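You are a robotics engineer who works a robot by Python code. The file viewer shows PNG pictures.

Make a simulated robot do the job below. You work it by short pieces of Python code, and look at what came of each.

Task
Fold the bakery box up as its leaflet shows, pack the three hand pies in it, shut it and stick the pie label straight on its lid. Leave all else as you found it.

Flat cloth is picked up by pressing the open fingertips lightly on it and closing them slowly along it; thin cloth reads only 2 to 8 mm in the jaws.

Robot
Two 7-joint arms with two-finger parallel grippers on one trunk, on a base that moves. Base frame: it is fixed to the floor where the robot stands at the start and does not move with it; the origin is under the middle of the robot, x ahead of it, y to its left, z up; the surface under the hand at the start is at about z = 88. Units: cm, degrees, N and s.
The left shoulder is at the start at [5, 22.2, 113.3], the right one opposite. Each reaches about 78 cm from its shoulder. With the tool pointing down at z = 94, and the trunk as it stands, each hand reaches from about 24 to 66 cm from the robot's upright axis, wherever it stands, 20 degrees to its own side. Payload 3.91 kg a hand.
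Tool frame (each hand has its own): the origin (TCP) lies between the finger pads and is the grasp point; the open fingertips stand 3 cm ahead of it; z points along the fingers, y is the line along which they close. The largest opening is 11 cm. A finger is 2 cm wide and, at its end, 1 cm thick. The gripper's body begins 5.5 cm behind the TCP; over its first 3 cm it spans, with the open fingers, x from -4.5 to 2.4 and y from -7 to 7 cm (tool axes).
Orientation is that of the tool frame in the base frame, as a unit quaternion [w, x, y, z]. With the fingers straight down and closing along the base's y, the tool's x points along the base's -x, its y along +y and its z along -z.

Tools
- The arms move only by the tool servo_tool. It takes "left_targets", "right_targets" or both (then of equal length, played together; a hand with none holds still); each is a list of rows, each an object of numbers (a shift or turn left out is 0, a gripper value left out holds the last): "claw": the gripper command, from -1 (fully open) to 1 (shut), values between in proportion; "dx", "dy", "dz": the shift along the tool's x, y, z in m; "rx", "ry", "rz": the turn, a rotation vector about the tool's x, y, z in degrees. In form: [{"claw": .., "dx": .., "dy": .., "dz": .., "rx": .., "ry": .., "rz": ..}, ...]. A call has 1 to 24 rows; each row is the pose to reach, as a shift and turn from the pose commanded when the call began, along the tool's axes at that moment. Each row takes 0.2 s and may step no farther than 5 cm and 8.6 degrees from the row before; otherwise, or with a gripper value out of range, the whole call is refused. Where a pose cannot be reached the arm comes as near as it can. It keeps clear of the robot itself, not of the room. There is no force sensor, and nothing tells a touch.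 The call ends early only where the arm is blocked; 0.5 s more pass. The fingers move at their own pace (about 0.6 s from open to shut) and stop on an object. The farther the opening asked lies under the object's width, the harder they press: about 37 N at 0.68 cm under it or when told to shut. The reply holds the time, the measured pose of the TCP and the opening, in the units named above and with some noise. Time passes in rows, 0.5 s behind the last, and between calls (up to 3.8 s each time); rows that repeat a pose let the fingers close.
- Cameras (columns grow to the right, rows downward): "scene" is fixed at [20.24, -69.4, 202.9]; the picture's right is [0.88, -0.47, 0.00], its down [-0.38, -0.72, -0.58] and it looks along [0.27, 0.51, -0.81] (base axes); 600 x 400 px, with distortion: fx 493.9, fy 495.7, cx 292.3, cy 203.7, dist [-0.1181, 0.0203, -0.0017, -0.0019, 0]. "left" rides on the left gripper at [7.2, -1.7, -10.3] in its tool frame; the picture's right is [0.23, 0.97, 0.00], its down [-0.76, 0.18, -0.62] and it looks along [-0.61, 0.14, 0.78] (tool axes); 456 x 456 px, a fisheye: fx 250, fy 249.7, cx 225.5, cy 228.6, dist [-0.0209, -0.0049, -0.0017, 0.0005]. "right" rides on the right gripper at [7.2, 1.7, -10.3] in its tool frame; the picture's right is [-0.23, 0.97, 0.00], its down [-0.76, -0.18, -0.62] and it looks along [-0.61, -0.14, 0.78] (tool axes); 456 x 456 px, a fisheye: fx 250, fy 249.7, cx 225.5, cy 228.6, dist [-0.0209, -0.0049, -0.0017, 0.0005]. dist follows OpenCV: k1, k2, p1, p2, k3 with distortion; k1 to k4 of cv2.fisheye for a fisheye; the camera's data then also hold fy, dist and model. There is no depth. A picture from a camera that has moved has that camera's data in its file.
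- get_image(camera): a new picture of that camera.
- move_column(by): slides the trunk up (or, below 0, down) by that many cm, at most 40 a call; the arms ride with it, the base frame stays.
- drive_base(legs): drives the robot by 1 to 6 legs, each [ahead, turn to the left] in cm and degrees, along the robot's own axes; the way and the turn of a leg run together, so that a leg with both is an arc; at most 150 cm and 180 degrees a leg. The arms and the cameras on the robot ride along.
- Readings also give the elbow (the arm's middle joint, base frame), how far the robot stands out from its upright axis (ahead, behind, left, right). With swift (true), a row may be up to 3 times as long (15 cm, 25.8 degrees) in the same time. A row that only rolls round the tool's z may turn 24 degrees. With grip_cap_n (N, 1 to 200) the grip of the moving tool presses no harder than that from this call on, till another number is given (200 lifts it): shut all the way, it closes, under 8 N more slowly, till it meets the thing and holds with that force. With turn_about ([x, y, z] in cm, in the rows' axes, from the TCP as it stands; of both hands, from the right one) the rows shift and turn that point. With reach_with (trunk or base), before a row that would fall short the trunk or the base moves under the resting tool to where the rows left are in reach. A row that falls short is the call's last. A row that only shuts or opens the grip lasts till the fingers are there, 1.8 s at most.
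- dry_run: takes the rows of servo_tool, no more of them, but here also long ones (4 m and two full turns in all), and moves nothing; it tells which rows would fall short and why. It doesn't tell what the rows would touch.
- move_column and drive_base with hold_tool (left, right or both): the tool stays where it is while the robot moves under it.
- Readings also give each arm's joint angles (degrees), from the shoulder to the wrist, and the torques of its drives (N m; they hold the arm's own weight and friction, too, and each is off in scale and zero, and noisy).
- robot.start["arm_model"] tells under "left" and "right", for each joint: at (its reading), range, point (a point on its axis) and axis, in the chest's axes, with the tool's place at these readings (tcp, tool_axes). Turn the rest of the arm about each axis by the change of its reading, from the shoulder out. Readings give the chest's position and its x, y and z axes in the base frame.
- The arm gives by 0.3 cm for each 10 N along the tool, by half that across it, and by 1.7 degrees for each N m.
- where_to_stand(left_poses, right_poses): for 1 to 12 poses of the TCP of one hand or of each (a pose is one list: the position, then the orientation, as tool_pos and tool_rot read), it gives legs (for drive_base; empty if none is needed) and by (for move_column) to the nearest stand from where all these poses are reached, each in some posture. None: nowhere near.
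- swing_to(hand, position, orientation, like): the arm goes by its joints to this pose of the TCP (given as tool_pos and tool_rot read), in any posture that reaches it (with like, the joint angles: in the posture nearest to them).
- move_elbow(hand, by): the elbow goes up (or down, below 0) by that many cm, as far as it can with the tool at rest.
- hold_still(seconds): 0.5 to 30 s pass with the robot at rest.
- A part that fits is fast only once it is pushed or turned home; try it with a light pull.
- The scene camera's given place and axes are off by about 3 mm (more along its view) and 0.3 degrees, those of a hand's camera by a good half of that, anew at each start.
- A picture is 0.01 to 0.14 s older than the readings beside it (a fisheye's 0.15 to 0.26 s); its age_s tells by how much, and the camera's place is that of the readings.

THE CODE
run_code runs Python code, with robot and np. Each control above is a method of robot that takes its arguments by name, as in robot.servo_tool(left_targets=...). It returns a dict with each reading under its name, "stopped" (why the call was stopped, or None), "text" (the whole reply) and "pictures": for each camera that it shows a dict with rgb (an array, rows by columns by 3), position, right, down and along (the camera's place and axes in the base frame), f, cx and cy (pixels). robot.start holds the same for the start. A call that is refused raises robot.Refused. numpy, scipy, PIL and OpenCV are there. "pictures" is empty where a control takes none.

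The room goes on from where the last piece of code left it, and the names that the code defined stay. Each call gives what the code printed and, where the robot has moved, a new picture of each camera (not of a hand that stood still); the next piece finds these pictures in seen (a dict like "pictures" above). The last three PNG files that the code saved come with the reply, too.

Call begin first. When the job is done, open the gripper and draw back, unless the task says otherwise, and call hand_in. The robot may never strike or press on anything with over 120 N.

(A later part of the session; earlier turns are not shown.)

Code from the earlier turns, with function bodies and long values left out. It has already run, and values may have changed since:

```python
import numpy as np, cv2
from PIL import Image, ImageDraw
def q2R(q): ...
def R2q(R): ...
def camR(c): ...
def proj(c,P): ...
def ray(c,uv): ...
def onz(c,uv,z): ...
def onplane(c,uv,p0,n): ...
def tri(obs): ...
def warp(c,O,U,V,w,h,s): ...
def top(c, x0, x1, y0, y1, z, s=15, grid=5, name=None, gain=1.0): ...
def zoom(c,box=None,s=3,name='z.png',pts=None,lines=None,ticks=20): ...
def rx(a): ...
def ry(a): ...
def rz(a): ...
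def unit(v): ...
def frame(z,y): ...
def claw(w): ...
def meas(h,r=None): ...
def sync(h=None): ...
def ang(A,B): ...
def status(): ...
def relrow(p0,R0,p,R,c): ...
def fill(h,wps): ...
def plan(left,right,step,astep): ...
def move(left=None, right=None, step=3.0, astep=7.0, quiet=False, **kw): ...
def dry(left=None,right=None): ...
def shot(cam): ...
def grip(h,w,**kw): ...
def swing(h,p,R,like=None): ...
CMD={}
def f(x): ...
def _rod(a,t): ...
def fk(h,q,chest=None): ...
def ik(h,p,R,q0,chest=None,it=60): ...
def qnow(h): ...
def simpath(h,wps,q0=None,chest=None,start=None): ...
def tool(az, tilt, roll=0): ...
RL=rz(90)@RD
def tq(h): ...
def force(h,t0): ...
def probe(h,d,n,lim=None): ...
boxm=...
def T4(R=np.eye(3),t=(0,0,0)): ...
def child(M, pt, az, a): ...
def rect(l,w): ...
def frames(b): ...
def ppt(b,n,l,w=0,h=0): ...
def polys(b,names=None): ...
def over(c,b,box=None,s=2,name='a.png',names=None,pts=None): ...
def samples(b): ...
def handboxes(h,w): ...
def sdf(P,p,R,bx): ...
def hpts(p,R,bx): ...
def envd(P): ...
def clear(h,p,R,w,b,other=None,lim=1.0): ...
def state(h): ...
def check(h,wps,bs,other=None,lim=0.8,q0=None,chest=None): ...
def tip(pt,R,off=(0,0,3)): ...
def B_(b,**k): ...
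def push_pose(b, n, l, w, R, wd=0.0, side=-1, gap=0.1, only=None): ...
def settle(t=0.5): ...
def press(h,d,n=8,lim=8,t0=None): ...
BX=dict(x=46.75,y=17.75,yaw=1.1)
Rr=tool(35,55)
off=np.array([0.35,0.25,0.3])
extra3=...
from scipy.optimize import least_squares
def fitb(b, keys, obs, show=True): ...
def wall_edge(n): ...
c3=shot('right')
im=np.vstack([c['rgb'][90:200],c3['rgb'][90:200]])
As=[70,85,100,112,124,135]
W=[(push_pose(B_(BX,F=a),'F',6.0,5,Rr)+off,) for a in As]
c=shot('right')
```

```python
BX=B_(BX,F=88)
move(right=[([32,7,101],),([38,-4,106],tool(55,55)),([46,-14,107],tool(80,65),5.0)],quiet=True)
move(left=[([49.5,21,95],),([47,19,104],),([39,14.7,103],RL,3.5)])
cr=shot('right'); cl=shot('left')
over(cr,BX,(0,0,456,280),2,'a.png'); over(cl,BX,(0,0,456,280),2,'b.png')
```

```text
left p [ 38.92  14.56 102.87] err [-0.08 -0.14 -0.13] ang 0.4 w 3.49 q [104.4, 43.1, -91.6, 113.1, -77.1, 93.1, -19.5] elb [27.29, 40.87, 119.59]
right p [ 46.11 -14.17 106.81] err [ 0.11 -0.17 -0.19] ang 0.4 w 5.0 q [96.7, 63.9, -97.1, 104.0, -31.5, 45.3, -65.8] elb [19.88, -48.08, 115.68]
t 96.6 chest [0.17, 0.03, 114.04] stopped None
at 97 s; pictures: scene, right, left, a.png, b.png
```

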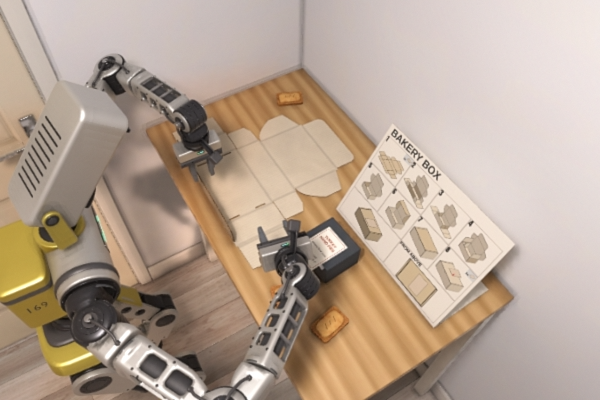

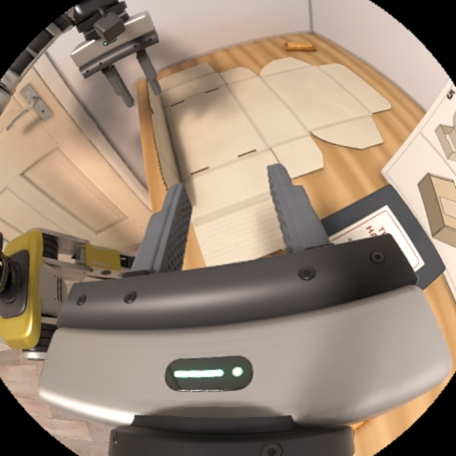

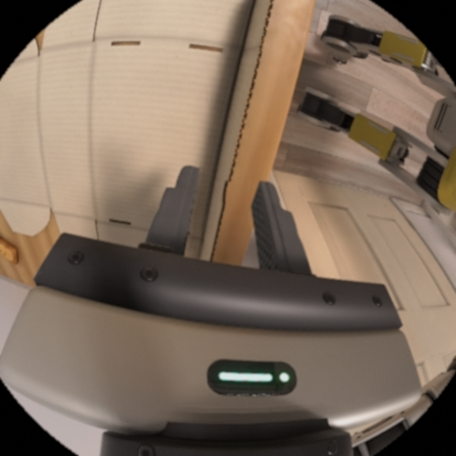

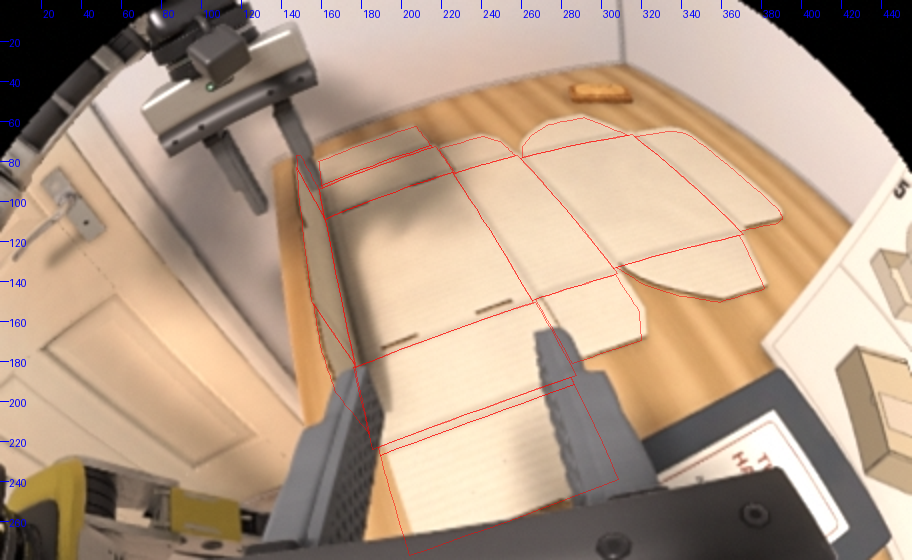

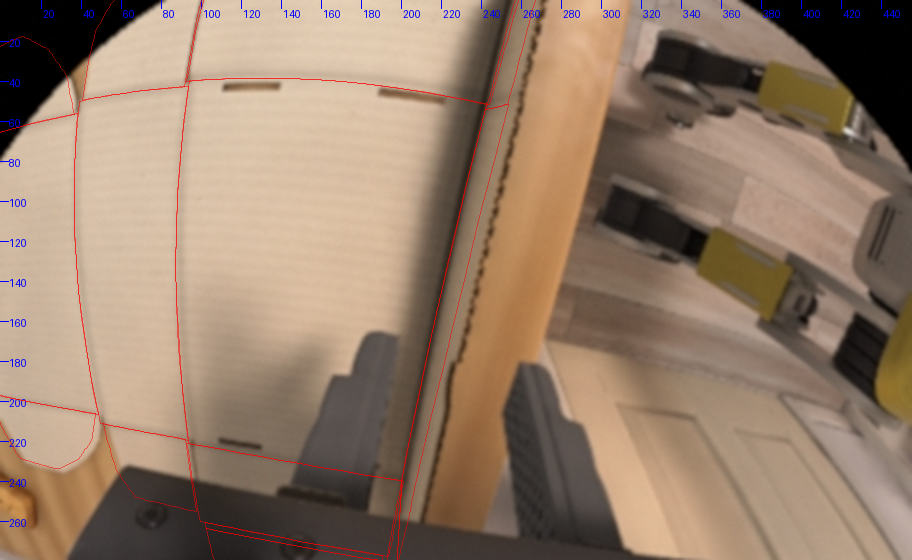

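```python
BX=B_(BX,F=86.5)
RLg=rz(1)@ry(-3.5)@RL
pg=ppt(BX,'F',5.2,3)
move(left=[([38.8,14.7,99],RLg),(pg,)],step=1.5,quiet=True)
grip('left',0,grip_cap_n=25)
def about(p,R,c,Q,t=(0,0,0)):
    c=np.array(c,float); return (c+Q@(np.array(p)-c)+np.array(t,float),Q@R)
cF=ppt(BX,'F',0,3)
move(left=[about(pg,RLg,cF,ry(-8),(-0.5,0,3)),about(pg,RLg,cF,ry(-22),(-2,-1.5,9))],step=0.8,astep=2)
cr=shot('right'); over(cr,B_(BX,x=BX['x']-2,y=BX['y']-1.5,dz=9,pitch=0),(0,0,456,280),2,'a.png')
```

```text
left width 0.25
left p [ 34.92  13.05 101.8 ] err [-0.05 -0.05 -0.09] ang 0.1 w 0.27 q [106.3, 44.9, -94.0, 139.3, -102.3, 88.2, 5.9] elb [26.74, 41.86, 120.67]
right p [ 46.12 -14.16 106.79] err [ 0.12 -0.16 -0.21] ang 0.4 w 5.0 q [97.1, 63.9, -98.1, 104.0, -30.9, 44.9, -66.5] elb [19.75, -48.18, 115.85]
t 102.7 chest [0.06, 0.02, 114.22] stopped None
at 103 s; pictures: scene, left, a.png
```

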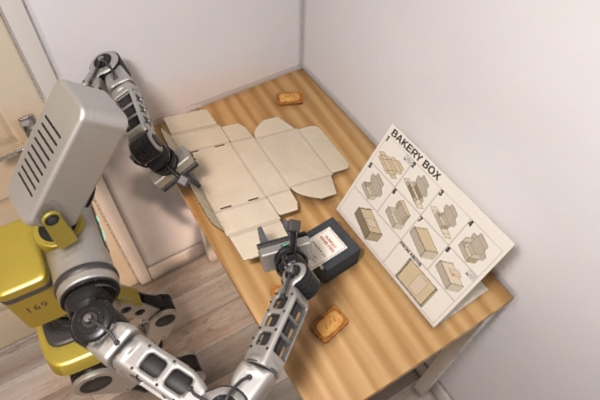

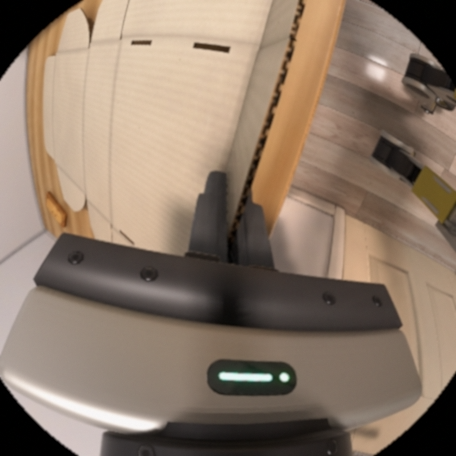

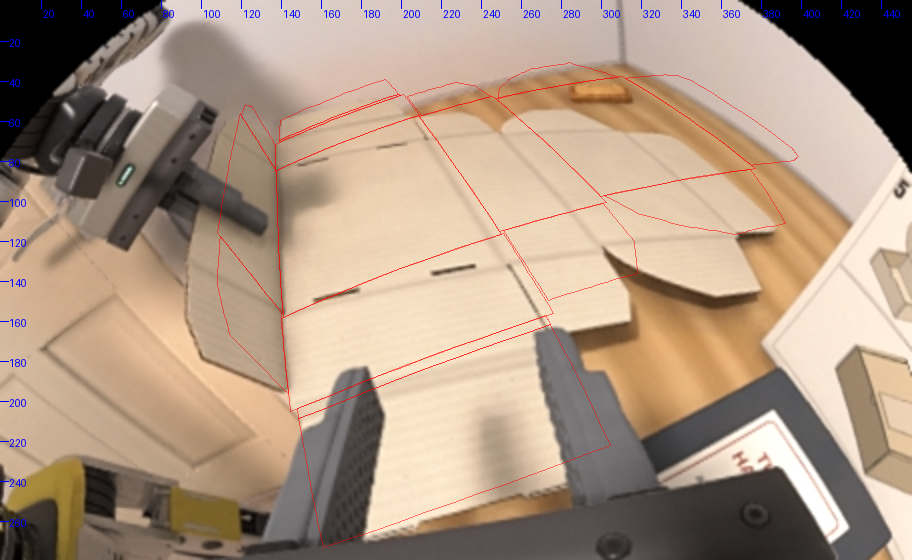

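```python
def hang(b,cF,v=3):
    # put the point (front crease, v) at cF
    d=np.array(cF)-ppt(b,'F',0,v); return B_(b,x=b['x']+d[0],y=b['y']+d[1],dz=b.get('dz',0)+d[2])
cF2=cF+[-2,-1.5,9]
obs=[(cr,(254,131),'floor',(7.7,-11.6)),(cr,(301,122.5),'B',(7.85,-10.9)),(cr,(367,118),'L',(14.6,-10.65)),(cr,(141,157),'floor',(-7.6,-11.6)),
(cr,(226,134),'floor',(4.05,-11.1)),(cr,(167,147),'floor',(-4.05,-11.1)),(cr,(195,71.5),'floor',(4.05,11.1)),(cr,(155.5,80),'floor',(-4.05,11.1)),(cr,(314,161),'EBR',(7.15,6.1)),(cr,(379,146),'DR',(6.8,11.9))]
b2=fitb(hang(B_(BX,pitch=-12),cF2),['x','y','dz','yaw','pitch','roll','B','L'],obs)
print(ppt(b2,'F',0,3),cF2,ppt(b2,'EBR',7.15,5),ppt(b2,'T',7.4,0))
cs=shot('scene')
# dispenser's top corners
print(tri([(cs,(332.5,217.5)),(cr,(388,184))]))
print(tri([(cs,(329.5,226.5)),(cr,(386,205))]))
zoom(cs,(280,200,375,295),8,'a.png',ticks=10)
```

```text
{'x': 44.81, 'y': 16.06, 'dz': 7.91, 'yaw': 1.06, 'pitch': -10.84, 'roll': 0.57, 'B': -2.13, 'L': 0.78} res [-1.   0.4 -1.4  0.7  0.   0.7  0.6 -0.2  0.2 -0.1  0.   0.3  0.1 -0.4
 -0.2 -0.3  0.9 -0.8  0.8 -0.3]
[37.40103622 12.91923225 97.50903746] [37.20899292 13.1046523  97.2       ] [57.45972987 -2.30812534 93.37732495] [81.67015476 16.75031029 88.2208083 ]
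(array([ 63.30775066, -10.7921706 ,  96.64182693]), [0.417243636633631, 1.0061950841536091])
(array([ 60.95949501, -13.19692437,  97.35065453]), [0.45631712563870425, 1.178056935588646])
at 103 s; pictures: a.png
```

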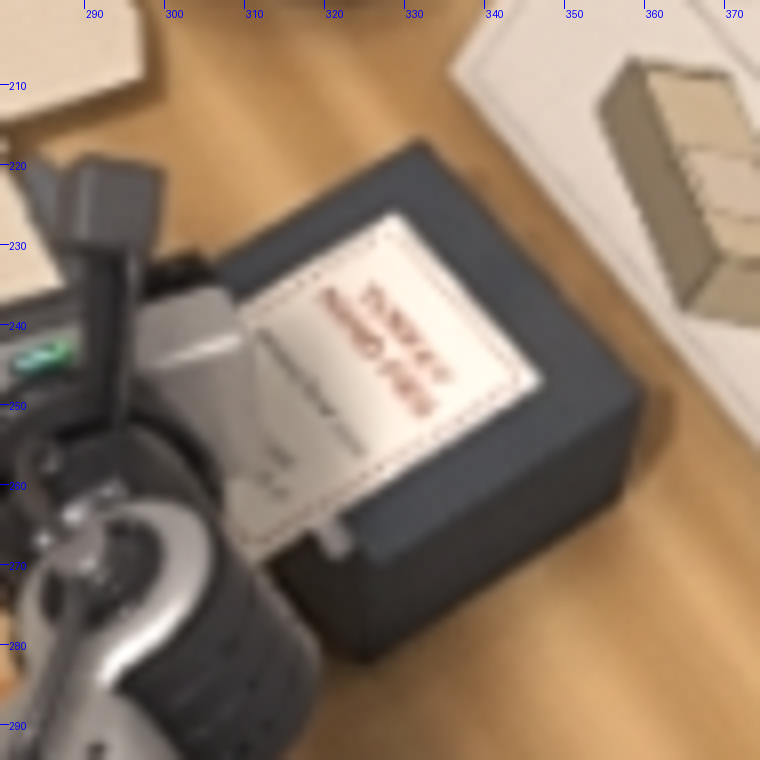

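```python
boxm=boxm.replace("[60,-16.3,91.5])@rz(4))-[5.7,5.7,3.7]","[57.3,-16.6,92.7])@rz(4))-[7.3,6.0,4.7]")
boxm=boxm.replace("B['body']=(np.array([-1.05,0,-9.25]),np.array([3.45,max(5.6,w/2+1.6),3.75]))","B['body']=(np.array([0,0,-9.25]),np.array([2.4,max(5.6,w/2+1.6),3.75])); B['bump']=(np.array([-3.4,0,-10.]),np.array([1.1,3.5,3.2]))")
open('boxm.py','w').write(boxm); exec(boxm)
extra4=r'''
def gpose(b,n,l,w,zdir,xsign=1):
    # pinch of panel n with the fingertips at (l,w); zdir: finger direction in the panel's (l,w) plane; camera on the side xsign*(normal x z)
    M=frames(b)[n][0]; z=M[:3,:3]@unit([zdir[0],zdir[1],0]); x=xsign*np.cross(M[:3,2],z)
    R=np.stack([x,np.cross(z,x),z],1); return ((M@[l,w,0,1])[:3]-3*z,R)
def attach(b0,n,p,R):
    G=np.linalg.inv(frames(b0)[n][0])@T4(R,p)
    def f(b):
        M=frames(b)[n][0]@G; return (M[:3,3],M[:3,:3])
    return f
def dirv(a): return (np.cos(np.radians(a)),np.sin(np.radians(a)))
'''
open('extra4.py','w').write(extra4); exec(extra4)
LF=attach(BX,'F',pg,RLg)
def cfg(h,pitch,Bv,E,F=None,x=36.0,y=14.5): 
    return hang(B_(BX,pitch=pitch,B=Bv,EBR=E,F=(86.5+pitch if F is None else F)),[x,y,88.2+h])
seq=[cfg(15,-19,0,20,F=60),cfg(15,-15,15,20,F=66),cfg(14,-10,30,18,F=75),cfg(12,-6,45,15,F=80),cfg(9,-3,60,10),cfg(5,0,75,5),cfg(2,0,88,0),cfg(0,0,100,0)]
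RG=lambda b: gpose(b,'EBR',2.0,4.4,dirv(180+15),-1)
print(RG(seq[0])[1].round(2))
check('left',[LF(b)+(0.3,) for b in seq],None,other=state('right'))
q=qnow('right')
p,R=RG(seq[0]); q=check('right',[([50,-14,109],R,5.0),(p-7*R[:,2],R,5.0),(p,R,5.0)],B_(seq[0],EBR=0),other=LF(seq[0])+(0.3,))
for b in seq: q=check('right',[RG(b)+(0.3,)],b,other=LF(b)+(0.3,),q0=q)
```

```text
[[ 0.88 -0.3  -0.37]
 [ 0.26 -0.35  0.9 ]
 [-0.4  -0.89 -0.23]]
0 [ 35.   14.5 108.3]  [113  46 -87 126 -76  95  -9] el [ 25  42 123] {}
1 [ 35.2  14.5 108.3]  [113  46 -87 124 -75  95 -10] el [ 25  42 123] {}
2 [ 35.5  14.5 107.4]  [111  45 -88 121 -73  96 -12] el [ 26  42 122] {}
3 [ 35.6  14.5 105.4]  [109  45 -89 122 -76  94 -12] el [ 26  42 121] {}
4 [ 35.7  14.5 102.4]  [105  46 -92 123 -80  91 -11] el [ 26  42 120] {}
5 [35.7 14.5 98.4]  [101  46 -95 125 -86  87 -10] el [ 27  42 118] {}
6 [35.7 14.5 95.4]  [ 98  46 -98 125 -91  84 -10] el [ 27  42 117] {}
7 [35.7 14.5 93.4]  [  95   46 -100  125  -94   82   -9] el [ 27  42 116] {}
0 [ 50. -14. 109.]  [ 100   37 -113   60    2   90   14] el [ 30 -39 118] {}
1 [58.6 -4.5 99.7] IKERR 2.1 [  84   10 -111   22    3   94    9] el [ 34 -22 109] {'f+:disp': -0.2, 'body:disp': -1.9, 'wrist:disp': 0.6}
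2 [56.1  1.8 98.1] IKERR 0.8 [  81    1 -110   17    3   93    9] el [ 34 -17 108] {'f+:EBR': 0.1, 'body:disp': -1.3, 'wrist:disp': -0.3, 'cam:disp': 0.7}
0 [56.1  1.8 98.1] IKERR 0.8 [  81    1 -110   17    3   93    9] el [ 34 -17 108] {'f+:EBR': 0.1, 'f-:EBR': 0.1, 'body:disp': -1.3, 'wrist:disp': -0.3, 'cam:disp': 0.7}
0 [ 56.1   1.8 100.9]  [  89    9 -110   34   -1   80   -4] el [ 35 -25 113] {'f+:EBR': 0.1, 'f-:EBR': 0.1}
0 [ 55.6   1.8 102.8]  [  93   18 -109   53   -5   64  -19] el [ 34 -30 115] {'f+:EBR': 0.1, 'f-:EBR': 0.1}
0 [ 54.6   1.7 102.9]  [  93   25 -105   66   -9   52  -35] el [ 33 -33 115] {'f+:EBR': 0.1, 'f-:EBR': 0.1}
0 [ 53.5   1.6 101.2]  [  87   28 -100   72  -13   46  -54] el [ 32 -35 113] {'f+:EBR': 0.1, 'f-:EBR': 0.1}
0 [52.4  1.5 98.3]  [ 80  30 -94  75 -17  44 -75] el [ 31 -36 109] {'f+:EBR': 0.1, 'f-:EBR': 0.1, 'body:disp': 0.4, 'bump:disp': -0.6, 'wrist:disp': -0.7}
0 [51.6  1.4 95.4]  [ 74  30 -91  73 -20  46 -90] el [ 31 -35 107] {'f+:EBR': 0.1, 'f-:EBR': 0.1, 'body:disp': -1.0, 'bump:disp': -1.7, 'wrist:disp': -2.3}
0 [50.6  1.4 93.3]  [  69   32  -88   78  -24   40 -102] el [ 30 -36 105] {'f+:EBR': 0.1, 'f-:EBR': 0.1, 'body:disp': -1.0, 'bump:disp': -1.6, 'wrist:disp': -3.5}
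at 103 s; pictures: none, as the robot has not moved
```

```python
k=dict(x=31.5,y=16.0)
seq=[cfg(16,-20.5,0,25,F=58,**k),cfg(16,-16,15,23,F=64,**k),cfg(15,-11,30,20,F=70,**k),cfg(14,-7,45,15,F=75,**k),cfg(13,-4,60,10,F=78,**k),cfg(12,-2,75,5,F=80,**k),cfg(11,0,90,0,F=80,**k),cfg(11,0,105,0,F=80,**k)]
RG=lambda b: gpose(b,'EBR',2.2,4.2,dirv(180+8),-1)
ql=qnow('left')
for b in seq: ql=check('left',[LF(b)+(0.3,)],b,other=RG(b)+(0.3,),q0=ql)
q=qnow('right')
p,R=RG(seq[0]); q=check('right',[([48,-12,109],R,5.0),(p-7*R[:,2],R,5.0),(p,R,5.0)],B_(seq[0],EBR=0),other=LF(seq[0])+(0.3,))
for b in seq: q=check('right',[RG(b)+(0.3,)],b,other=LF(b)+(0.3,),q0=q)
dry(left=[LF(seq[0])],right=None)
dry(right=[([48,-12,109],R),(p-7*R[:,2],R)]+[RG(b) for b in seq])
```

```text
0 [ 30.5  16.  109.3]  [116  51 -83 134 -71  96  -4] el [ 23  44 123] {'f+:F': 0.1, 'f-:F': 0.1}
0 [ 30.6  16.  109.3]  [116  51 -83 133 -70  97  -5] el [ 23  44 123] {'f+:F': 0.1, 'f-:F': 0.1}
0 [ 30.7  16.  108.3]  [114  51 -84 133 -71  96  -5] el [ 23  44 123] {'f+:F': 0.1, 'f-:F': 0.1}
0 [ 30.8  16.  107.3]  [113  51 -85 134 -72  95  -5] el [ 24  44 122] {'f+:F': 0.1, 'f-:F': 0.1}
0 [ 30.8  16.  106.3]  [112  51 -86 135 -74  94  -5] el [ 24  44 122] {'f+:F': 0.1, 'f-:F': 0.1}
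0 [ 30.8  16.  105.3]  [111  52 -87 135 -75  93  -5] el [ 24  44 121] {'f+:F': 0.1, 'f-:F': 0.1}
0 [ 30.6  16.  104.3]  [110  52 -88 138 -79  92  -3] el [ 24  44 121] {'f+:F': 0.1, 'f-:F': 0.1}
0 [ 30.6  16.  104.3]  [110  52 -88 138 -79  92  -3] el [ 24  44 121] {'f+:F': 0.1, 'f-:F': 0.1}
0 [ 48. -12. 109.]  [ 106   42 -115   75   -3   77   19] el [ 28 -41 120] {}
1 [ 53.1  -3.  101.7]  [  94   22 -113   54   -1   75   14] el [ 33 -32 115] {'cam:disp': -0.1}
2 [51.1  3.2 99.3]  [  92   18 -113   59   -1   65   14] el [ 34 -29 114] {'f+:EBR': -0.5, 'body:disp': 0.7, 'cam:disp': 0.2}
0 [51.1  3.2 99.3]  [  92   18 -113   59   -1   65   14] el [ 34 -29 114] {'f+:EBR': 0.1, 'f-:EBR': 0.1, 'body:disp': 0.7, 'cam:disp': 0.2}
0 [ 51.    3.2 101.9]  [  96   24 -111   71   -6   52    2] el [ 33 -32 116] {'f+:EBR': 0.1, 'f-:EBR': 0.1}
0 [ 50.5   3.1 103.5]  [  96   29 -107   82  -11   41  -12] el [ 32 -35 117] {'f+:EBR': 0.1, 'f-:EBR': 0.1}
0 [ 49.7   2.9 104.2]  [  91   34 -100   88  -15   34  -29] el [ 31 -37 114] {'f+:EBR': 0.1, 'f-:EBR': 0.2}
0 [ 48.8   2.8 104.5]  [ 84  36 -92  92 -19  32 -47] el [ 30 -38 111] {'f+:EBR': 0.1, 'f-:EBR': 0.1}
0 [ 47.9   2.7 104.2]  [ 77  37 -85  93 -23  34 -64] el [ 29 -39 109] {'f+:EBR': 0.1, 'f-:EBR': 0.1}
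0 [ 47.    2.7 103.8]  [ 72  37 -80  92 -27  37 -80] el [ 29 -38 107] {'f+:EBR': 0.1, 'f-:EBR': 0.2}
0 [ 45.8   2.7 103.7]  [ 69  39 -77  98 -32  33 -90] el [ 28 -39 106] {'f+:EBR': 0.1, 'f-:EBR': 0.1, 'bump:IR': 0.3}
every row is in reach
every row is in reach
at 103 s; pictures: scene
```

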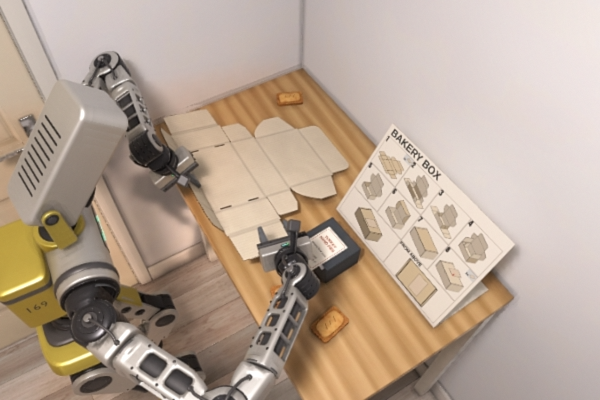

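```python
s0=cfg(18,-23.5,0,0,F=56,**k)
move(right=[([48,-18,113],tool(80,62),5.5)],quiet=True)
move(left=[LF(s0)],step=0.8,astep=2)
settle(1)
cr=shot('right'); over(cr,s0,(0,0,456,280),2,'a.png')
```

```text
left p [ 30.65  15.93 111.24] err [ 0.1  -0.05 -0.07] ang 0.4 w 0.27 q [116.4, 50.2, -80.3, 131.2, -67.7, 99.4, -5.4] elb [23.33, 43.78, 123.73]
right p [ 48.11 -18.06 112.63] err [ 0.11 -0.06 -0.37] ang 0.4 w 5.49 q [104.1, 63.2, -95.1, 94.3, -31.6, 58.7, -61.0] elb [19.78, -48.23, 117.74]
t 107.8 chest [0.06, 0.01, 114.22] stopped None
at 109 s; pictures: scene, right, left, a.png
```

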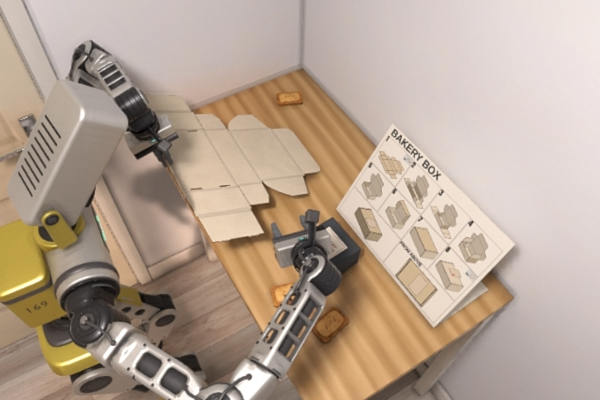

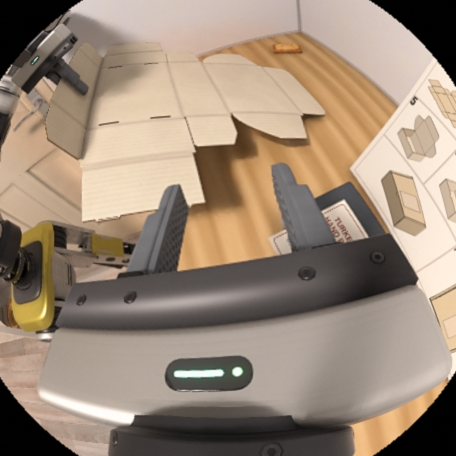

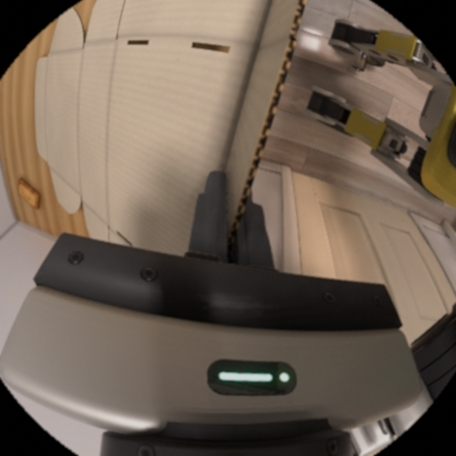

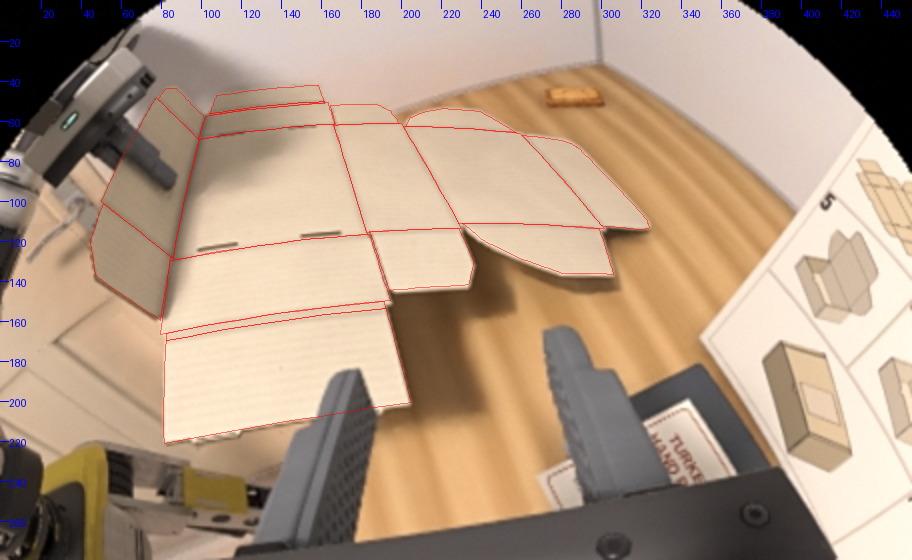

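```python
seq=[cfg(18,-23.5,0,22,F=56,**k),cfg(17.5,-18,15,21,F=62,**k),cfg(16,-12,30,19,F=69,**k),cfg(14.5,-7,45,15,F=75,**k),cfg(13,-4,60,10,F=78,**k),cfg(12,-2,75,5,F=80,**k),cfg(11,0,90,0,F=80,**k),cfg(11,0,105,0,F=80,**k)]
RG=lambda b: gpose(b,'EBR',2.2,4.4,dirv(180+4),-1)
p,R=RG(seq[0]); M=frames(s0)['EBR'][0]; nn=M[:3,2]; ll=M[:3,0]
W=[([49,-12,110],R,5.5),(p-1.5*nn+7*ll+[0,0,0.5],R,5.5),(p-2.0*nn+3*ll,R,5.5),(p-2.0*nn,R,5.5)]
check('right',W,s0)
```

```text
0 [ 49. -12. 110.]  [ 105   44 -112   75   -3   74   23] el [ 27 -41 119] {}
1 [50.2 -3.9 99.2]  [  92   31 -112   70   -3   64   14] el [ 31 -36 114] {'f+:disp': 0.5, 'body:disp': -1.6, 'wrist:disp': 0.4, 'cam:disp': -2.9}
2 [50.   0.1 98.3]  [  90   27 -111   69   -2   59   14] el [ 33 -34 114] {'body:disp': -1.2, 'wrist:disp': -0.6, 'cam:disp': -2.6}
3 [49.9  3.1 98.3]  [  90   23 -111   68   -2   57   15] el [ 33 -32 113] {'body:disp': 0.0, 'wrist:disp': 0.3, 'cam:disp': -0.6}
at 109 s; pictures: none, as the robot has not moved
```

```python
k=dict(x=30.0,y=16.5)
s0=cfg(21,-27.7,0,0,F=54,**k)
seq=[cfg(21,-27.7,0,33,F=54,**k),cfg(20,-21,15,28,F=61,**k),cfg(18,-14,30,22,F=68,**k),cfg(16,-8,45,15,F=74,**k),cfg(14,-4,60,8,F=78,**k),cfg(12,-2,75,3,F=80,**k),cfg(11,0,90,0,F=80,**k),cfg(11,0,105,0,F=80,**k)]
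RG=lambda b: gpose(b,'EBR',2.8,4.2,dirv(180+0),-1)
p,R=RG(seq[0]); M=frames(s0)['EBR'][0]; nn=M[:3,2]; ll=M[:3,0]
W=[([48,-12,112],R,6.0),(p-1.6*nn+6.5*ll,R,6.0),(p-2.3*nn+3*ll,R,6.0),(p-2.7*nn,R,6.0)]
q=check('right',W,s0,other=LF(s0)+(0.3,),lim=1.5)
for b in seq: q=check('right',[RG(b)+(0.3,)],b,other=LF(b)+(0.3,),q0=q)
check('left',[LF(b)+(0.3,) for b in seq],None)
```

```text
0 [ 48. -12. 112.]  [ 113   41 -115   75  -10   78   34] el [ 27 -40 123] {}
1 [ 48.3  -3.  101.6]  [ 101   30 -115   76  -10   62   28] el [ 31 -36 118] {'cam:disp': 0.6}
2 [ 47.9   0.5 100.9]  [ 100   26 -115   76  -10   58   29] el [ 32 -34 118] {'cam:disp': 0.6}
3 [ 47.6   3.5 100.6]  [  99   22 -114   75   -9   55   30] el [ 33 -32 118] {'f+:EBR': 1.4, 'f-:EBR': 1.4, 'bump:IR': 1.2}
0 [ 48.9   3.5 103. ]  [ 101   21 -113   71   -9   59   32] el [ 33 -31 119] {'f+:EBR': 0.1, 'f-:EBR': 0.1}
0 [ 48.9   3.3 105. ]  [ 103   28 -111   85  -15   42   20] el [ 32 -35 120] {'f+:EBR': 0.2, 'f-:EBR': 0.1}
0 [ 48.4   3.  105.8]  [  98   35 -104   95  -21   28    3] el [ 30 -38 117] {'f+:EBR': 0.2, 'f-:EBR': 0.1}
0 [ 47.8   2.8 105.8]  [ 85  39 -92 100 -26  23 -20] el [ 29 -40 112] {'f+:EBR': 0.1, 'f-:EBR': 0.2, 'bump:IR': -0.0}
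0 [ 47.1   2.6 105.1]  [ 70  39 -77  98 -28  28 -44] el [ 28 -39 106] {'f+:EBR': 0.1, 'f-:EBR': 0.1, 'bump:IR': -0.1}
0 [ 46.4   2.6 103.8]  [ 61  37 -69  95 -31  35 -64] el [ 27 -38 103] {'f+:EBR': 0.1, 'f-:EBR': 0.1, 'bump:IR': -0.2}
0 [ 45.5   2.5 103.4]  [ 56  35 -64  95 -35  40 -80] el [ 27 -38 101] {'f+:EBR': 0.1, 'f-:EBR': 0.1, 'bump:IR': -0.3}
0 [ 44.4   2.5 103.3]  [ 53  35 -61  98 -39  40 -92] el [ 26 -38 100] {'f+:EBR': 0.1, 'f-:EBR': 0.1, 'body:IR': 0.3, 'bump:IR': -1.0}
0 [ 29.2  16.5 114.3]  [120  50 -77 128 -60 103  -6] el [ 23  44 125] {}
1 [ 29.3  16.5 113.3]  [119  51 -78 129 -61 102  -6] el [ 23  44 124] {}
2 [ 29.3  16.5 111.3]  [117  51 -80 132 -64 100  -5] el [ 23  44 124] {}
3 [ 29.3  16.5 109.3]  [115  52 -81 135 -67  98  -4] el [ 23  45 123] {}
4 [ 29.3  16.5 107.3]  [112  53 -83 137 -71  96  -4] el [ 23  45 122] {}
5 [ 29.3  16.5 105.3]  [110  53 -85 139 -74  94  -3] el [ 23  45 121] {}
6 [ 29.1  16.5 104.3]  [109  54 -86 141 -78  93  -1] el [ 23  45 121] {}
7 [ 29.1  16.5 104.3]  [109  54 -86 141 -78  93  -1] el [ 23  45 121] {}
at 109 s; pictures: none, as the robot has not moved
```

```python
k=dict(x=30.0,y=16.0)
s0=cfg(22,-29.2,0,0,F=54,**k)
seq=[cfg(22,-29.2,0,35,F=54,**k),cfg(21,-22,15,30,F=61,**k),cfg(19,-15,30,23,F=68,**k),cfg(17,-8,45,15,F=74,**k),cfg(15,-4,60,8,F=78,**k),cfg(14,-2,75,3,F=80,**k),cfg(13,0,90,0,F=82,**k),cfg(13,0,105,0,F=82,**k)]
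RG=lambda b: gpose(b,'EBR',2.8,4.4,dirv(180+7),-1)
p,R=RG(seq[0]); M=frames(s0)['EBR'][0]; nn=M[:3,2]; ll=M[:3,0]
W=[([48,-12,113],R,6.0),(p-1.0*nn+6.5*ll,R,6.0),(p-2.0*nn+3*ll,R,6.0),(p-2.6*nn,R,6.0)]
q=check('right',W,s0,other=LF(s0)+(0.3,),lim=1.5)
for b in seq: q=check('right',[RG(b)+(0.3,)],b,other=LF(b)+(0.3,),q0=q)
move(left=[LF(s0)],step=0.8,astep=2,quiet=True)
move(right=[W[0],(W[1][0]+[0,-1,3],)],step=2)
cr=shot('right'); over(cr,s0,(0,0,456,280),2,'a.png')
```

```text
0 [ 48. -12. 113.]  [ 111   36 -114   66   -6   89   34] el [ 29 -38 122] {}
1 [ 48.9  -3.3 102.5]  [  99   25 -115   64   -7   76   27] el [ 33 -33 118] {'cam:disp': 0.3}
2 [ 48.4   0.2 101.6]  [  98   21 -114   65   -6   72   28] el [ 33 -31 117] {'cam:disp': 0.6}
3 [ 48.    3.2 101.1]  [  97   18 -114   64   -6   69   29] el [ 34 -30 117] {'f+:EBR': 1.0, 'f-:B': 1.5, 'f-:EBR': 1.4, 'cam:disp': 1.5}
0 [ 49.3   3.2 103.4]  [  99   16 -113   59   -5   72   31] el [ 34 -29 118] {'f+:EBR': 0.2, 'f-:EBR': 0.1}
0 [ 49.4   2.9 105.8]  [ 103   24 -111   75  -11   55   18] el [ 32 -33 120] {'f+:EBR': 0.1, 'f-:EBR': 0.1}
0 [ 49.    2.6 106.7]  [ 101   32 -106   87  -17   40    2] el [ 31 -36 119] {'f+:EBR': 0.1, 'f-:EBR': 0.1}
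0 [ 48.2   2.3 107.1]  [ 92  37 -96  94 -21  33 -20] el [ 30 -39 115] {'f+:EBR': 0.1, 'f-:EBR': 0.1}
0 [ 47.4   2.2 106.5]  [ 81  39 -86  95 -24  33 -42] el [ 29 -39 111] {'f+:EBR': 0.1, 'f-:EBR': 0.1}
0 [ 46.6   2.1 106.3]  [ 75  39 -80  96 -27  36 -59] el [ 29 -39 108] {'f+:EBR': 0.1, 'f-:EBR': 0.1}
0 [ 45.5   2.1 106. ]  [ 71  39 -75  98 -32  37 -73] el [ 28 -40 107] {'f+:EBR': 0.2, 'f-:EBR': 0.1}
0 [ 44.2   2.  105.8]  [ 68  41 -73 102 -37  33 -84] el [ 27 -40 106] {'f+:EBR': 0.1, 'f-:EBR': 0.1, 'bump:IR': 0.3}
left p [ 29.42  16.05 115.29] err [ 0.04  0.06 -0.07] ang 0.3 w 0.27 q [121.4, 48.8, -78.4, 125.7, -58.5, 103.5, -6.7] elb [22.81, 43.31, 125.54]
right p [ 48.98  -4.41 105.38] err [ 0.05 -0.09 -0.1 ] ang 0.6 w 5.97 q [101.4, 26.2, -114.1, 63.9, -6.4, 78.8, 29.2] elb [32.28, -33.59, 118.74]
t 115.4 chest [-0.01, -0.03, 114.31] stopped None
at 115 s; pictures: scene, right, left, a.png
```

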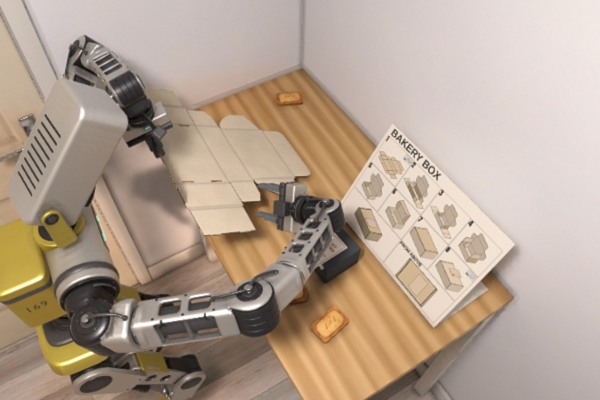

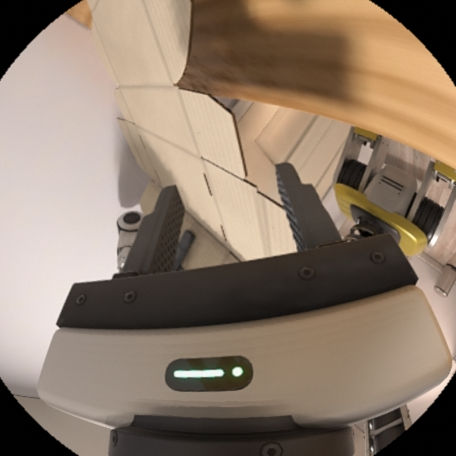

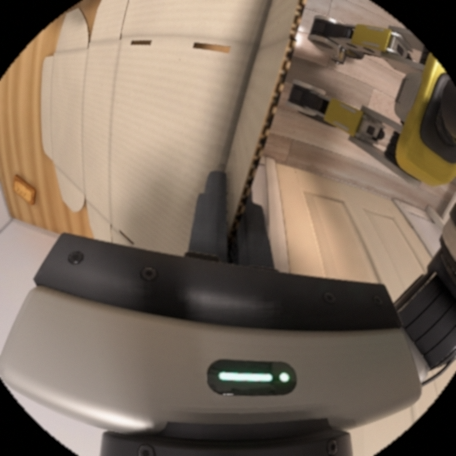

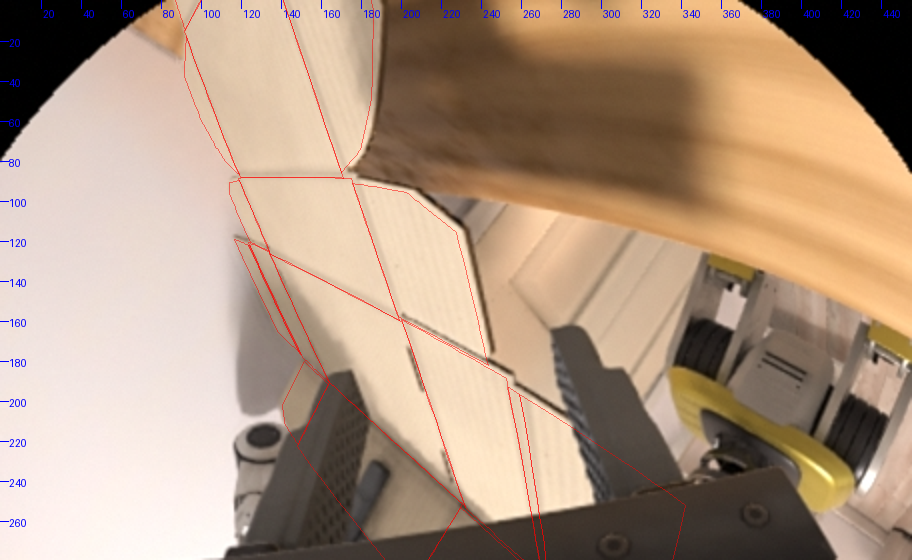

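```python
move(right=[(p-0.0*nn+5.5*ll,),(p-1.0*nn+3*ll,),(p-1.6*nn,),(p-0.6*nn,None,2.5),(p,None,1.0)],step=0.6,grip_cap_n=25,quiet=True)
grip('right',0,grip_cap_n=25)
status()
cr=shot('right'); over(cr,seq[0],(0,0,456,280),2,'a.png')
```

```text
right width 0.22
left p [ 29.43  16.03 115.28] err [ 0.05  0.04 -0.08] ang 0.5 w 0.27 q [121.3, 48.9, -78.4, 125.8, -58.7, 103.3, -6.6] elb [22.78, 43.42, 125.65]
right p [ 49.11   3.18 103.17] err [-0.18 -0.01 -0.18] ang 0.5 w 0.22 q [97.9, 16.1, -113.2, 59.6, -5.1, 72.2, 30.2] elb [33.76, -28.97, 117.73]
t 121.3 chest [0.08, 0.02, 114.4] stopped None
at 121 s; pictures: scene, right, a.png
```

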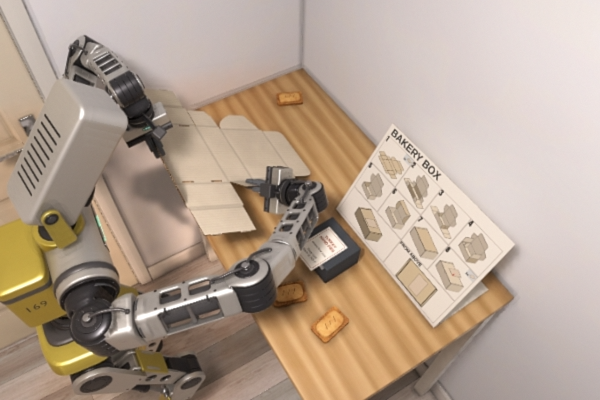

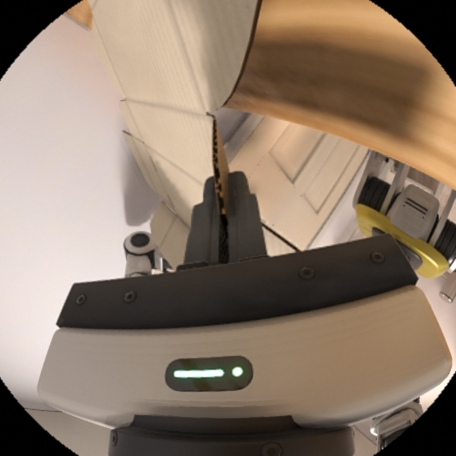

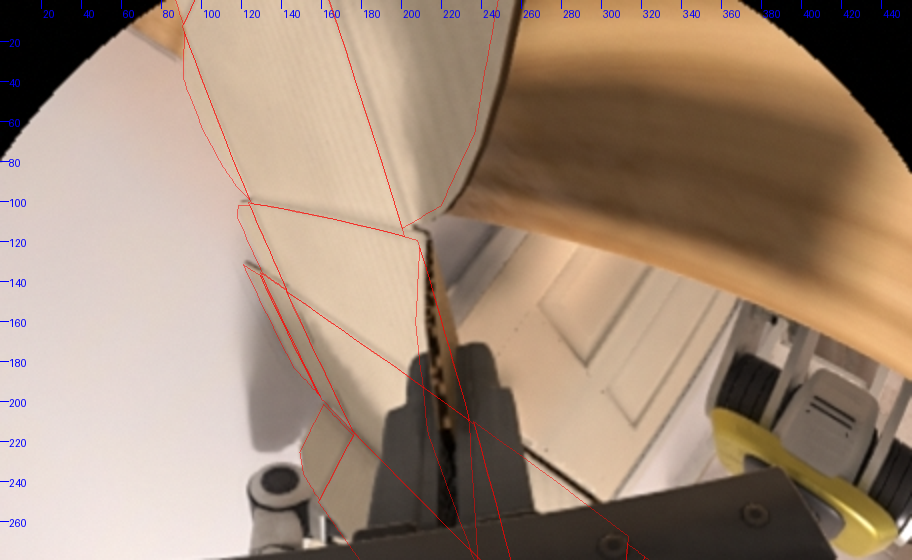

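```python
def lerpb(a,b,t): return {kk:a.get(kk,0)*(1-t)+b.get(kk,0)*t for kk in set(a)|set(b)}
def dense(seq,n=4): return [lerpb(seq[i],seq[i+1],(j+1)/n) for i in range(len(seq)-1) for j in range(n)]
D=dense(seq[:4],5)
move(left=[LF(b) for b in D],right=[RG(b) for b in D],step=1.0,astep=5)
cs=shot('scene'); over(cs,seq[3],(110,40,380,300),3.2,'a.png')
```

```text
left p [ 29.4   15.79 110.13] err [ 0.12 -0.2  -0.22] ang 0.3 w 0.27 q [116.4, 50.5, -80.7, 132.5, -65.1, 98.9, -4.4] elb [23.27, 43.89, 123.49]
right p [ 48.34   2.21 106.84] err [ 0.12 -0.11 -0.31] ang 0.8 w 0.25 q [91.9, 37.5, -95.9, 93.4, -20.3, 33.4, -20.4] elb [29.78, -38.68, 114.47]
t 124.7 chest [0.06, -0.04, 113.86] stopped None
at 125 s; pictures: scene, right, left, a.png
```

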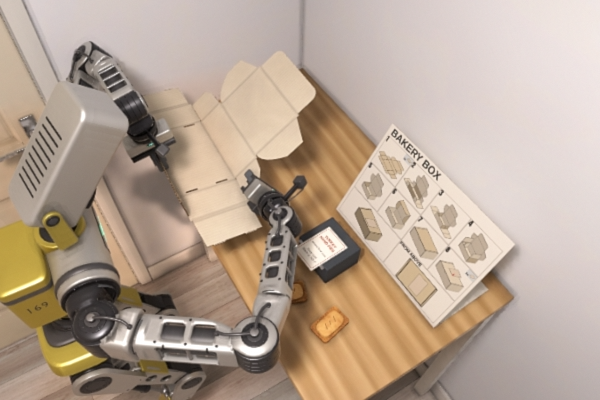

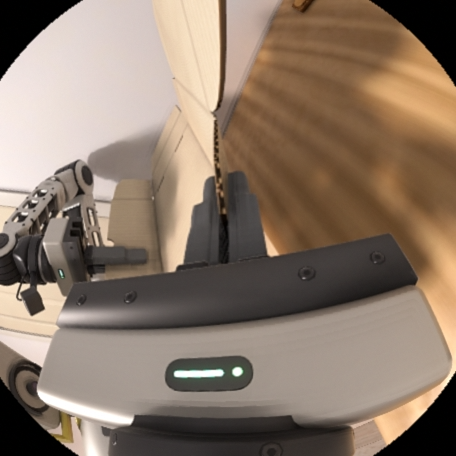

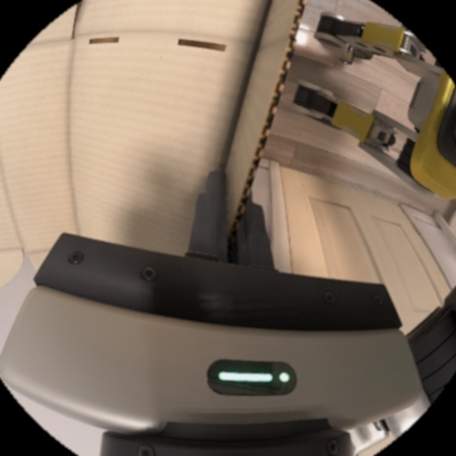

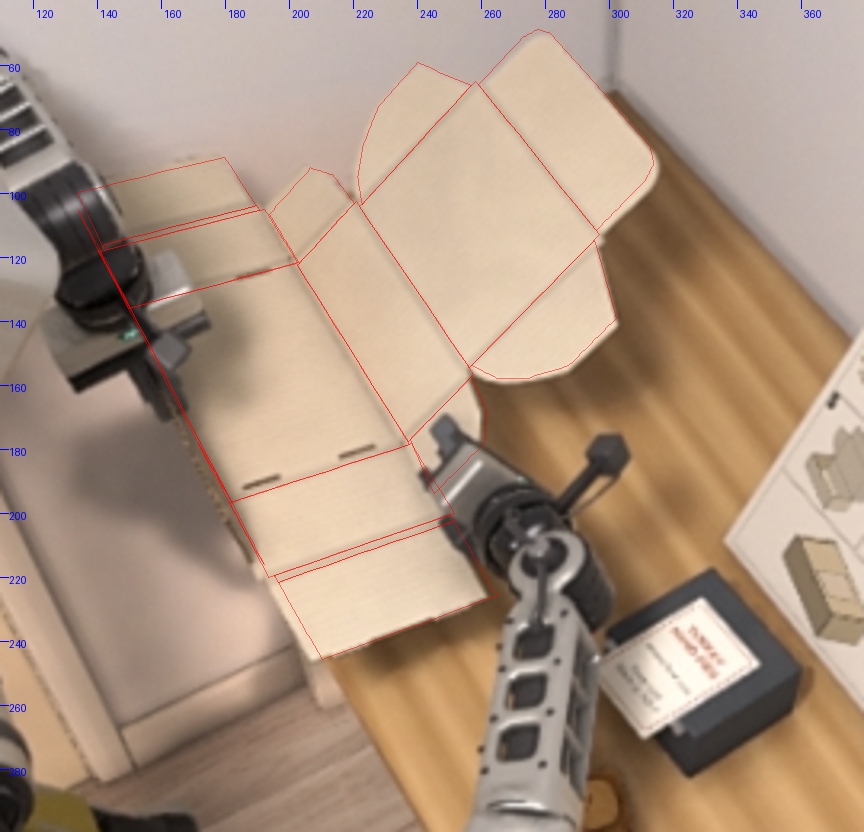

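```python
seq2=[seq[3],cfg(15,-4,60,8,F=78,x=31,y=15.5),cfg(14,-2,75,3,F=78,x=33,y=15),cfg(13,-2,90,0,F=74,x=35,y=14.5),cfg(13,-4,105,0,F=68,x=36,y=14),cfg(14,-8,120,0,F=60,x=37,y=14),cfg(15,-12,133,0,F=52,x=37,y=14)]
ql=qnow('left'); q=qnow('right')
for b in seq2[1:]:
    ql=check('left',[LF(b)+(0.3,)],b,other=RG(b)+(0.3,),q0=ql,lim=2); q=check('right',[RG(b)+(0.3,)],b,other=LF(b)+(0.3,),q0=q)
dry(left=[LF(b) for b in seq2[1:]],right=[RG(b) for b in seq2[1:]])
```

```text
0 [ 30.3  15.5 108.3]  [114  50 -83 133 -69  97  -4] el [ 24  44 122] {'f+:F': 0.1, 'f-:F': 0.1}
0 [ 48.4   1.7 106.5]  [ 82  38 -86  93 -23  35 -42] el [ 29 -39 111] {'f+:EBR': 0.1, 'f-:EBR': 0.1}
0 [ 32.1  15.  107.3]  [112  49 -85 132 -74  96  -5] el [ 25  43 122] {'f+:F': 0.1, 'f-:F': 0.1}
0 [ 49.6   1.1 106.3]  [ 76  36 -79  87 -26  42 -61] el [ 29 -38 108] {'f+:EBR': 0.1, 'f-:EBR': 0.1}
0 [ 33.7  14.5 106.2]  [111  48 -86 132 -81  94  -4] el [ 25  43 122] {'f+:F': 0.1, 'f-:F': 0.1}
0 [ 50.6   0.6 105.4]  [ 72  35 -74  83 -28  47 -76] el [ 30 -38 106] {'f+:EBR': 0.1, 'f-:EBR': 0.1}
0 [ 34.4  14.  106.1]  [111  47 -87 133 -85  93  -2] el [ 25  42 122] {'f+:F': 0.1, 'f-:F': 0.1}
0 [ 50.5   0.  104.8]  [ 69  36 -71  85 -32  46 -88] el [ 29 -38 105] {'f+:EBR': 0.2, 'f-:EBR': 0.1, 'bump:IR': 0.3}
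0 [ 35.1  14.  107. ]  [112  47 -87 134 -88  93  -2] el [ 25  42 122] {'f+:F': 0.1, 'f-:F': 0.1}
0 [ 50.5   0.  104.5]  [ 67  36 -69  86 -34  44 -97] el [ 29 -38 105] {'f+:EBR': 0.1, 'f-:EBR': 0.1, 'body:IR': -0.1, 'bump:IR': -0.5}
0 [ 34.7  14.  107.9]  [114  47 -86 136 -89  93   0] el [ 25  43 123] {'f+:F': 0.1, 'f-:F': 0.1}
0 [ 49.7   0.  104.1]  [  64   37  -67   89  -37   42 -105] el [ 28 -39 104] {'f+:EBR': 0.1, 'f-:EBR': 0.1, 'body:IR': -0.9, 'bump:IR': -1.0}
every row is in reach
at 125 s; pictures: scene
```

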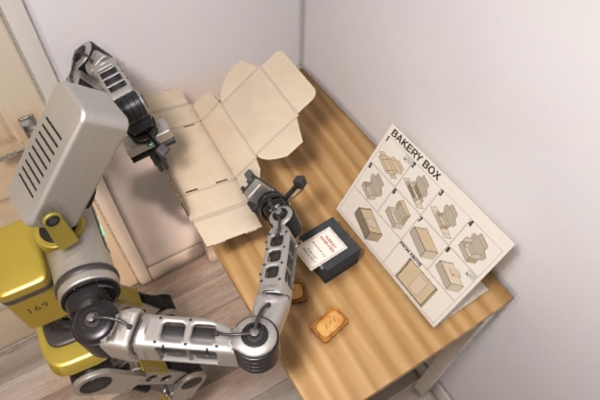

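```python
D=dense(seq2[:5],5)
move(left=[LF(b) for b in D],right=[RG(b) for b in D],step=1.0,astep=5)
cs=shot('scene'); over(cs,seq2[4],(110,20,340,280),3.2,'a.png')
```

```text
left p [ 34.4   13.89 106.05] err [ 0.01 -0.08 -0.1 ] ang 0.4 w 0.27 q [110.9, 46.5, -87.6, 133.1, -85.2, 92.3, -2.7] elb [25.28, 42.45, 122.21]
right p [ 5.066e+01 -9.000e-02  1.046e+02] err [ 0.14 -0.14 -0.22] ang 0.5 w 0.25 q [68.7, 35.4, -71.4, 83.7, -30.6, 46.1, -89.0] elb [28.82, -37.92, 105.78]
t 129.1 chest [0.15, -0.07, 114.04] stopped None
at 129 s; pictures: scene, right, left, a.png
```

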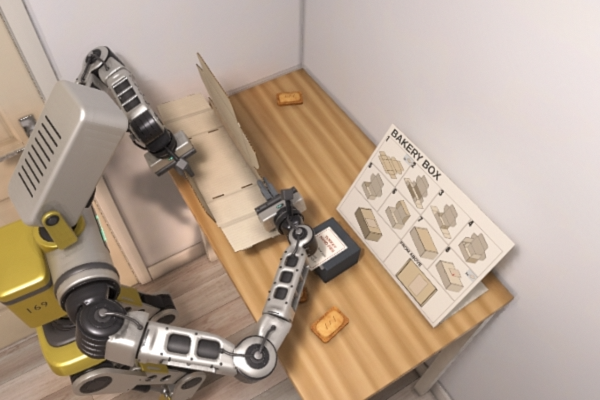

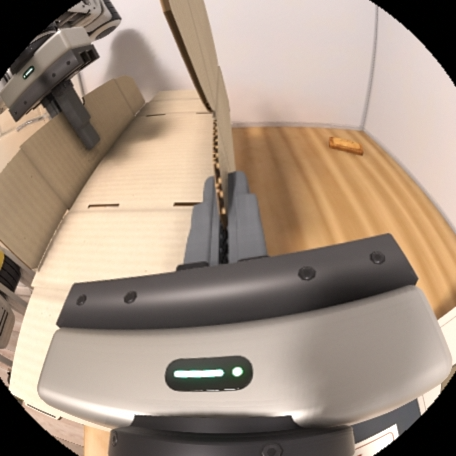

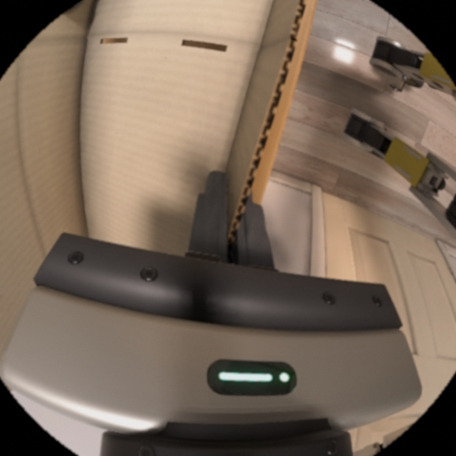

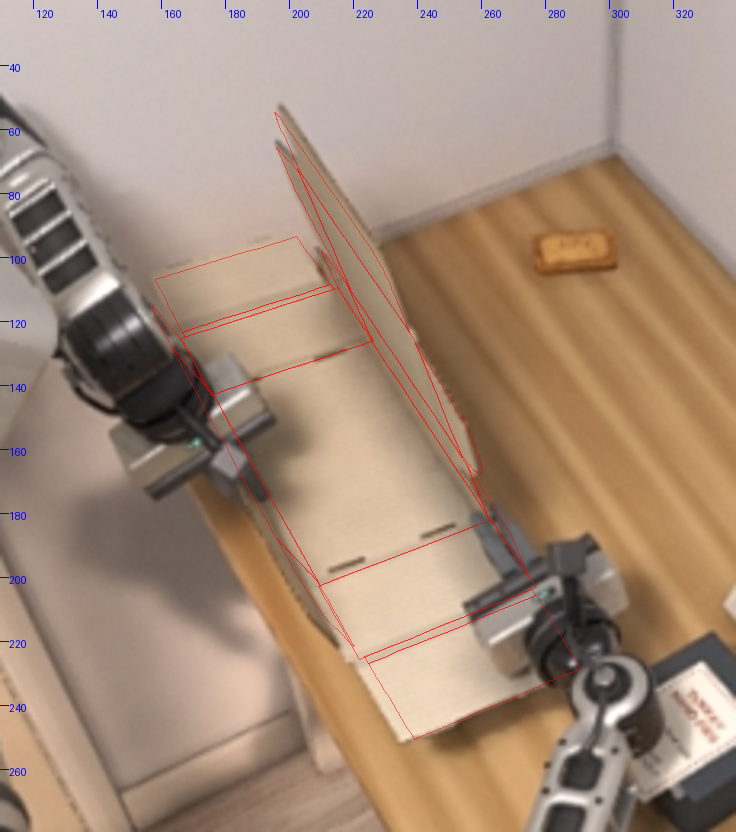

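```python
seq2[-1]=cfg(15,-12,134,0,F=52,x=37,y=14)
D=dense(seq2[4:],6)
move(left=[LF(b) for b in D],right=[RG(b) for b in D],step=1.0,astep=5)
cs=shot('scene'); over(cs,seq2[-1],(110,20,340,280),3,'a.png'); cr=shot('right'); Image.fromarray(cr['rgb']).save('b.png')
seq3=[seq2[-1],seq2[-2],seq2[-3],cfg(13,-1,87,0,F=78,x=35,y=14.5)]
D=dense(seq3,4)
move(left=[LF(b) for b in D],right=[RG(b) for b in D],step=1.0,astep=5)
```

```text
left p [ 34.78  13.86 107.75] err [ 0.06 -0.1  -0.12] ang 0.6 w 0.27 q [113.2, 46.6, -86.3, 136.2, -89.6, 93.1, 0.1] elb [25.35, 42.18, 122.8]
right p [ 49.73  -0.14 103.9 ] err [ 0.12 -0.15 -0.18] ang 0.3 w 0.25 q [63.3, 36.5, -66.3, 88.3, -36.6, 42.9, -106.7] elb [27.62, -38.36, 103.79]
t 131.8 chest [0.14, -0.08, 114.03] stopped None
left p [ 34.01  14.43 106.19] err [ 0.   -0.05 -0.11] ang 0.5 w 0.27 q [110.4, 47.3, -87.1, 129.6, -79.1, 93.3, -6.4] elb [25.2, 42.81, 121.7]
right p [ 50.8    0.37 105.34] err [-0.   -0.2  -0.35] ang 0.1 w 0.25 q [72.4, 34.1, -74.8, 81.2, -27.0, 47.9, -76.1] elb [29.56, -37.28, 106.86]
t 134.6 chest [0.16, -0.06, 114.08] stopped None
at 135 s; pictures: scene, right, left, a.png, b.png
```

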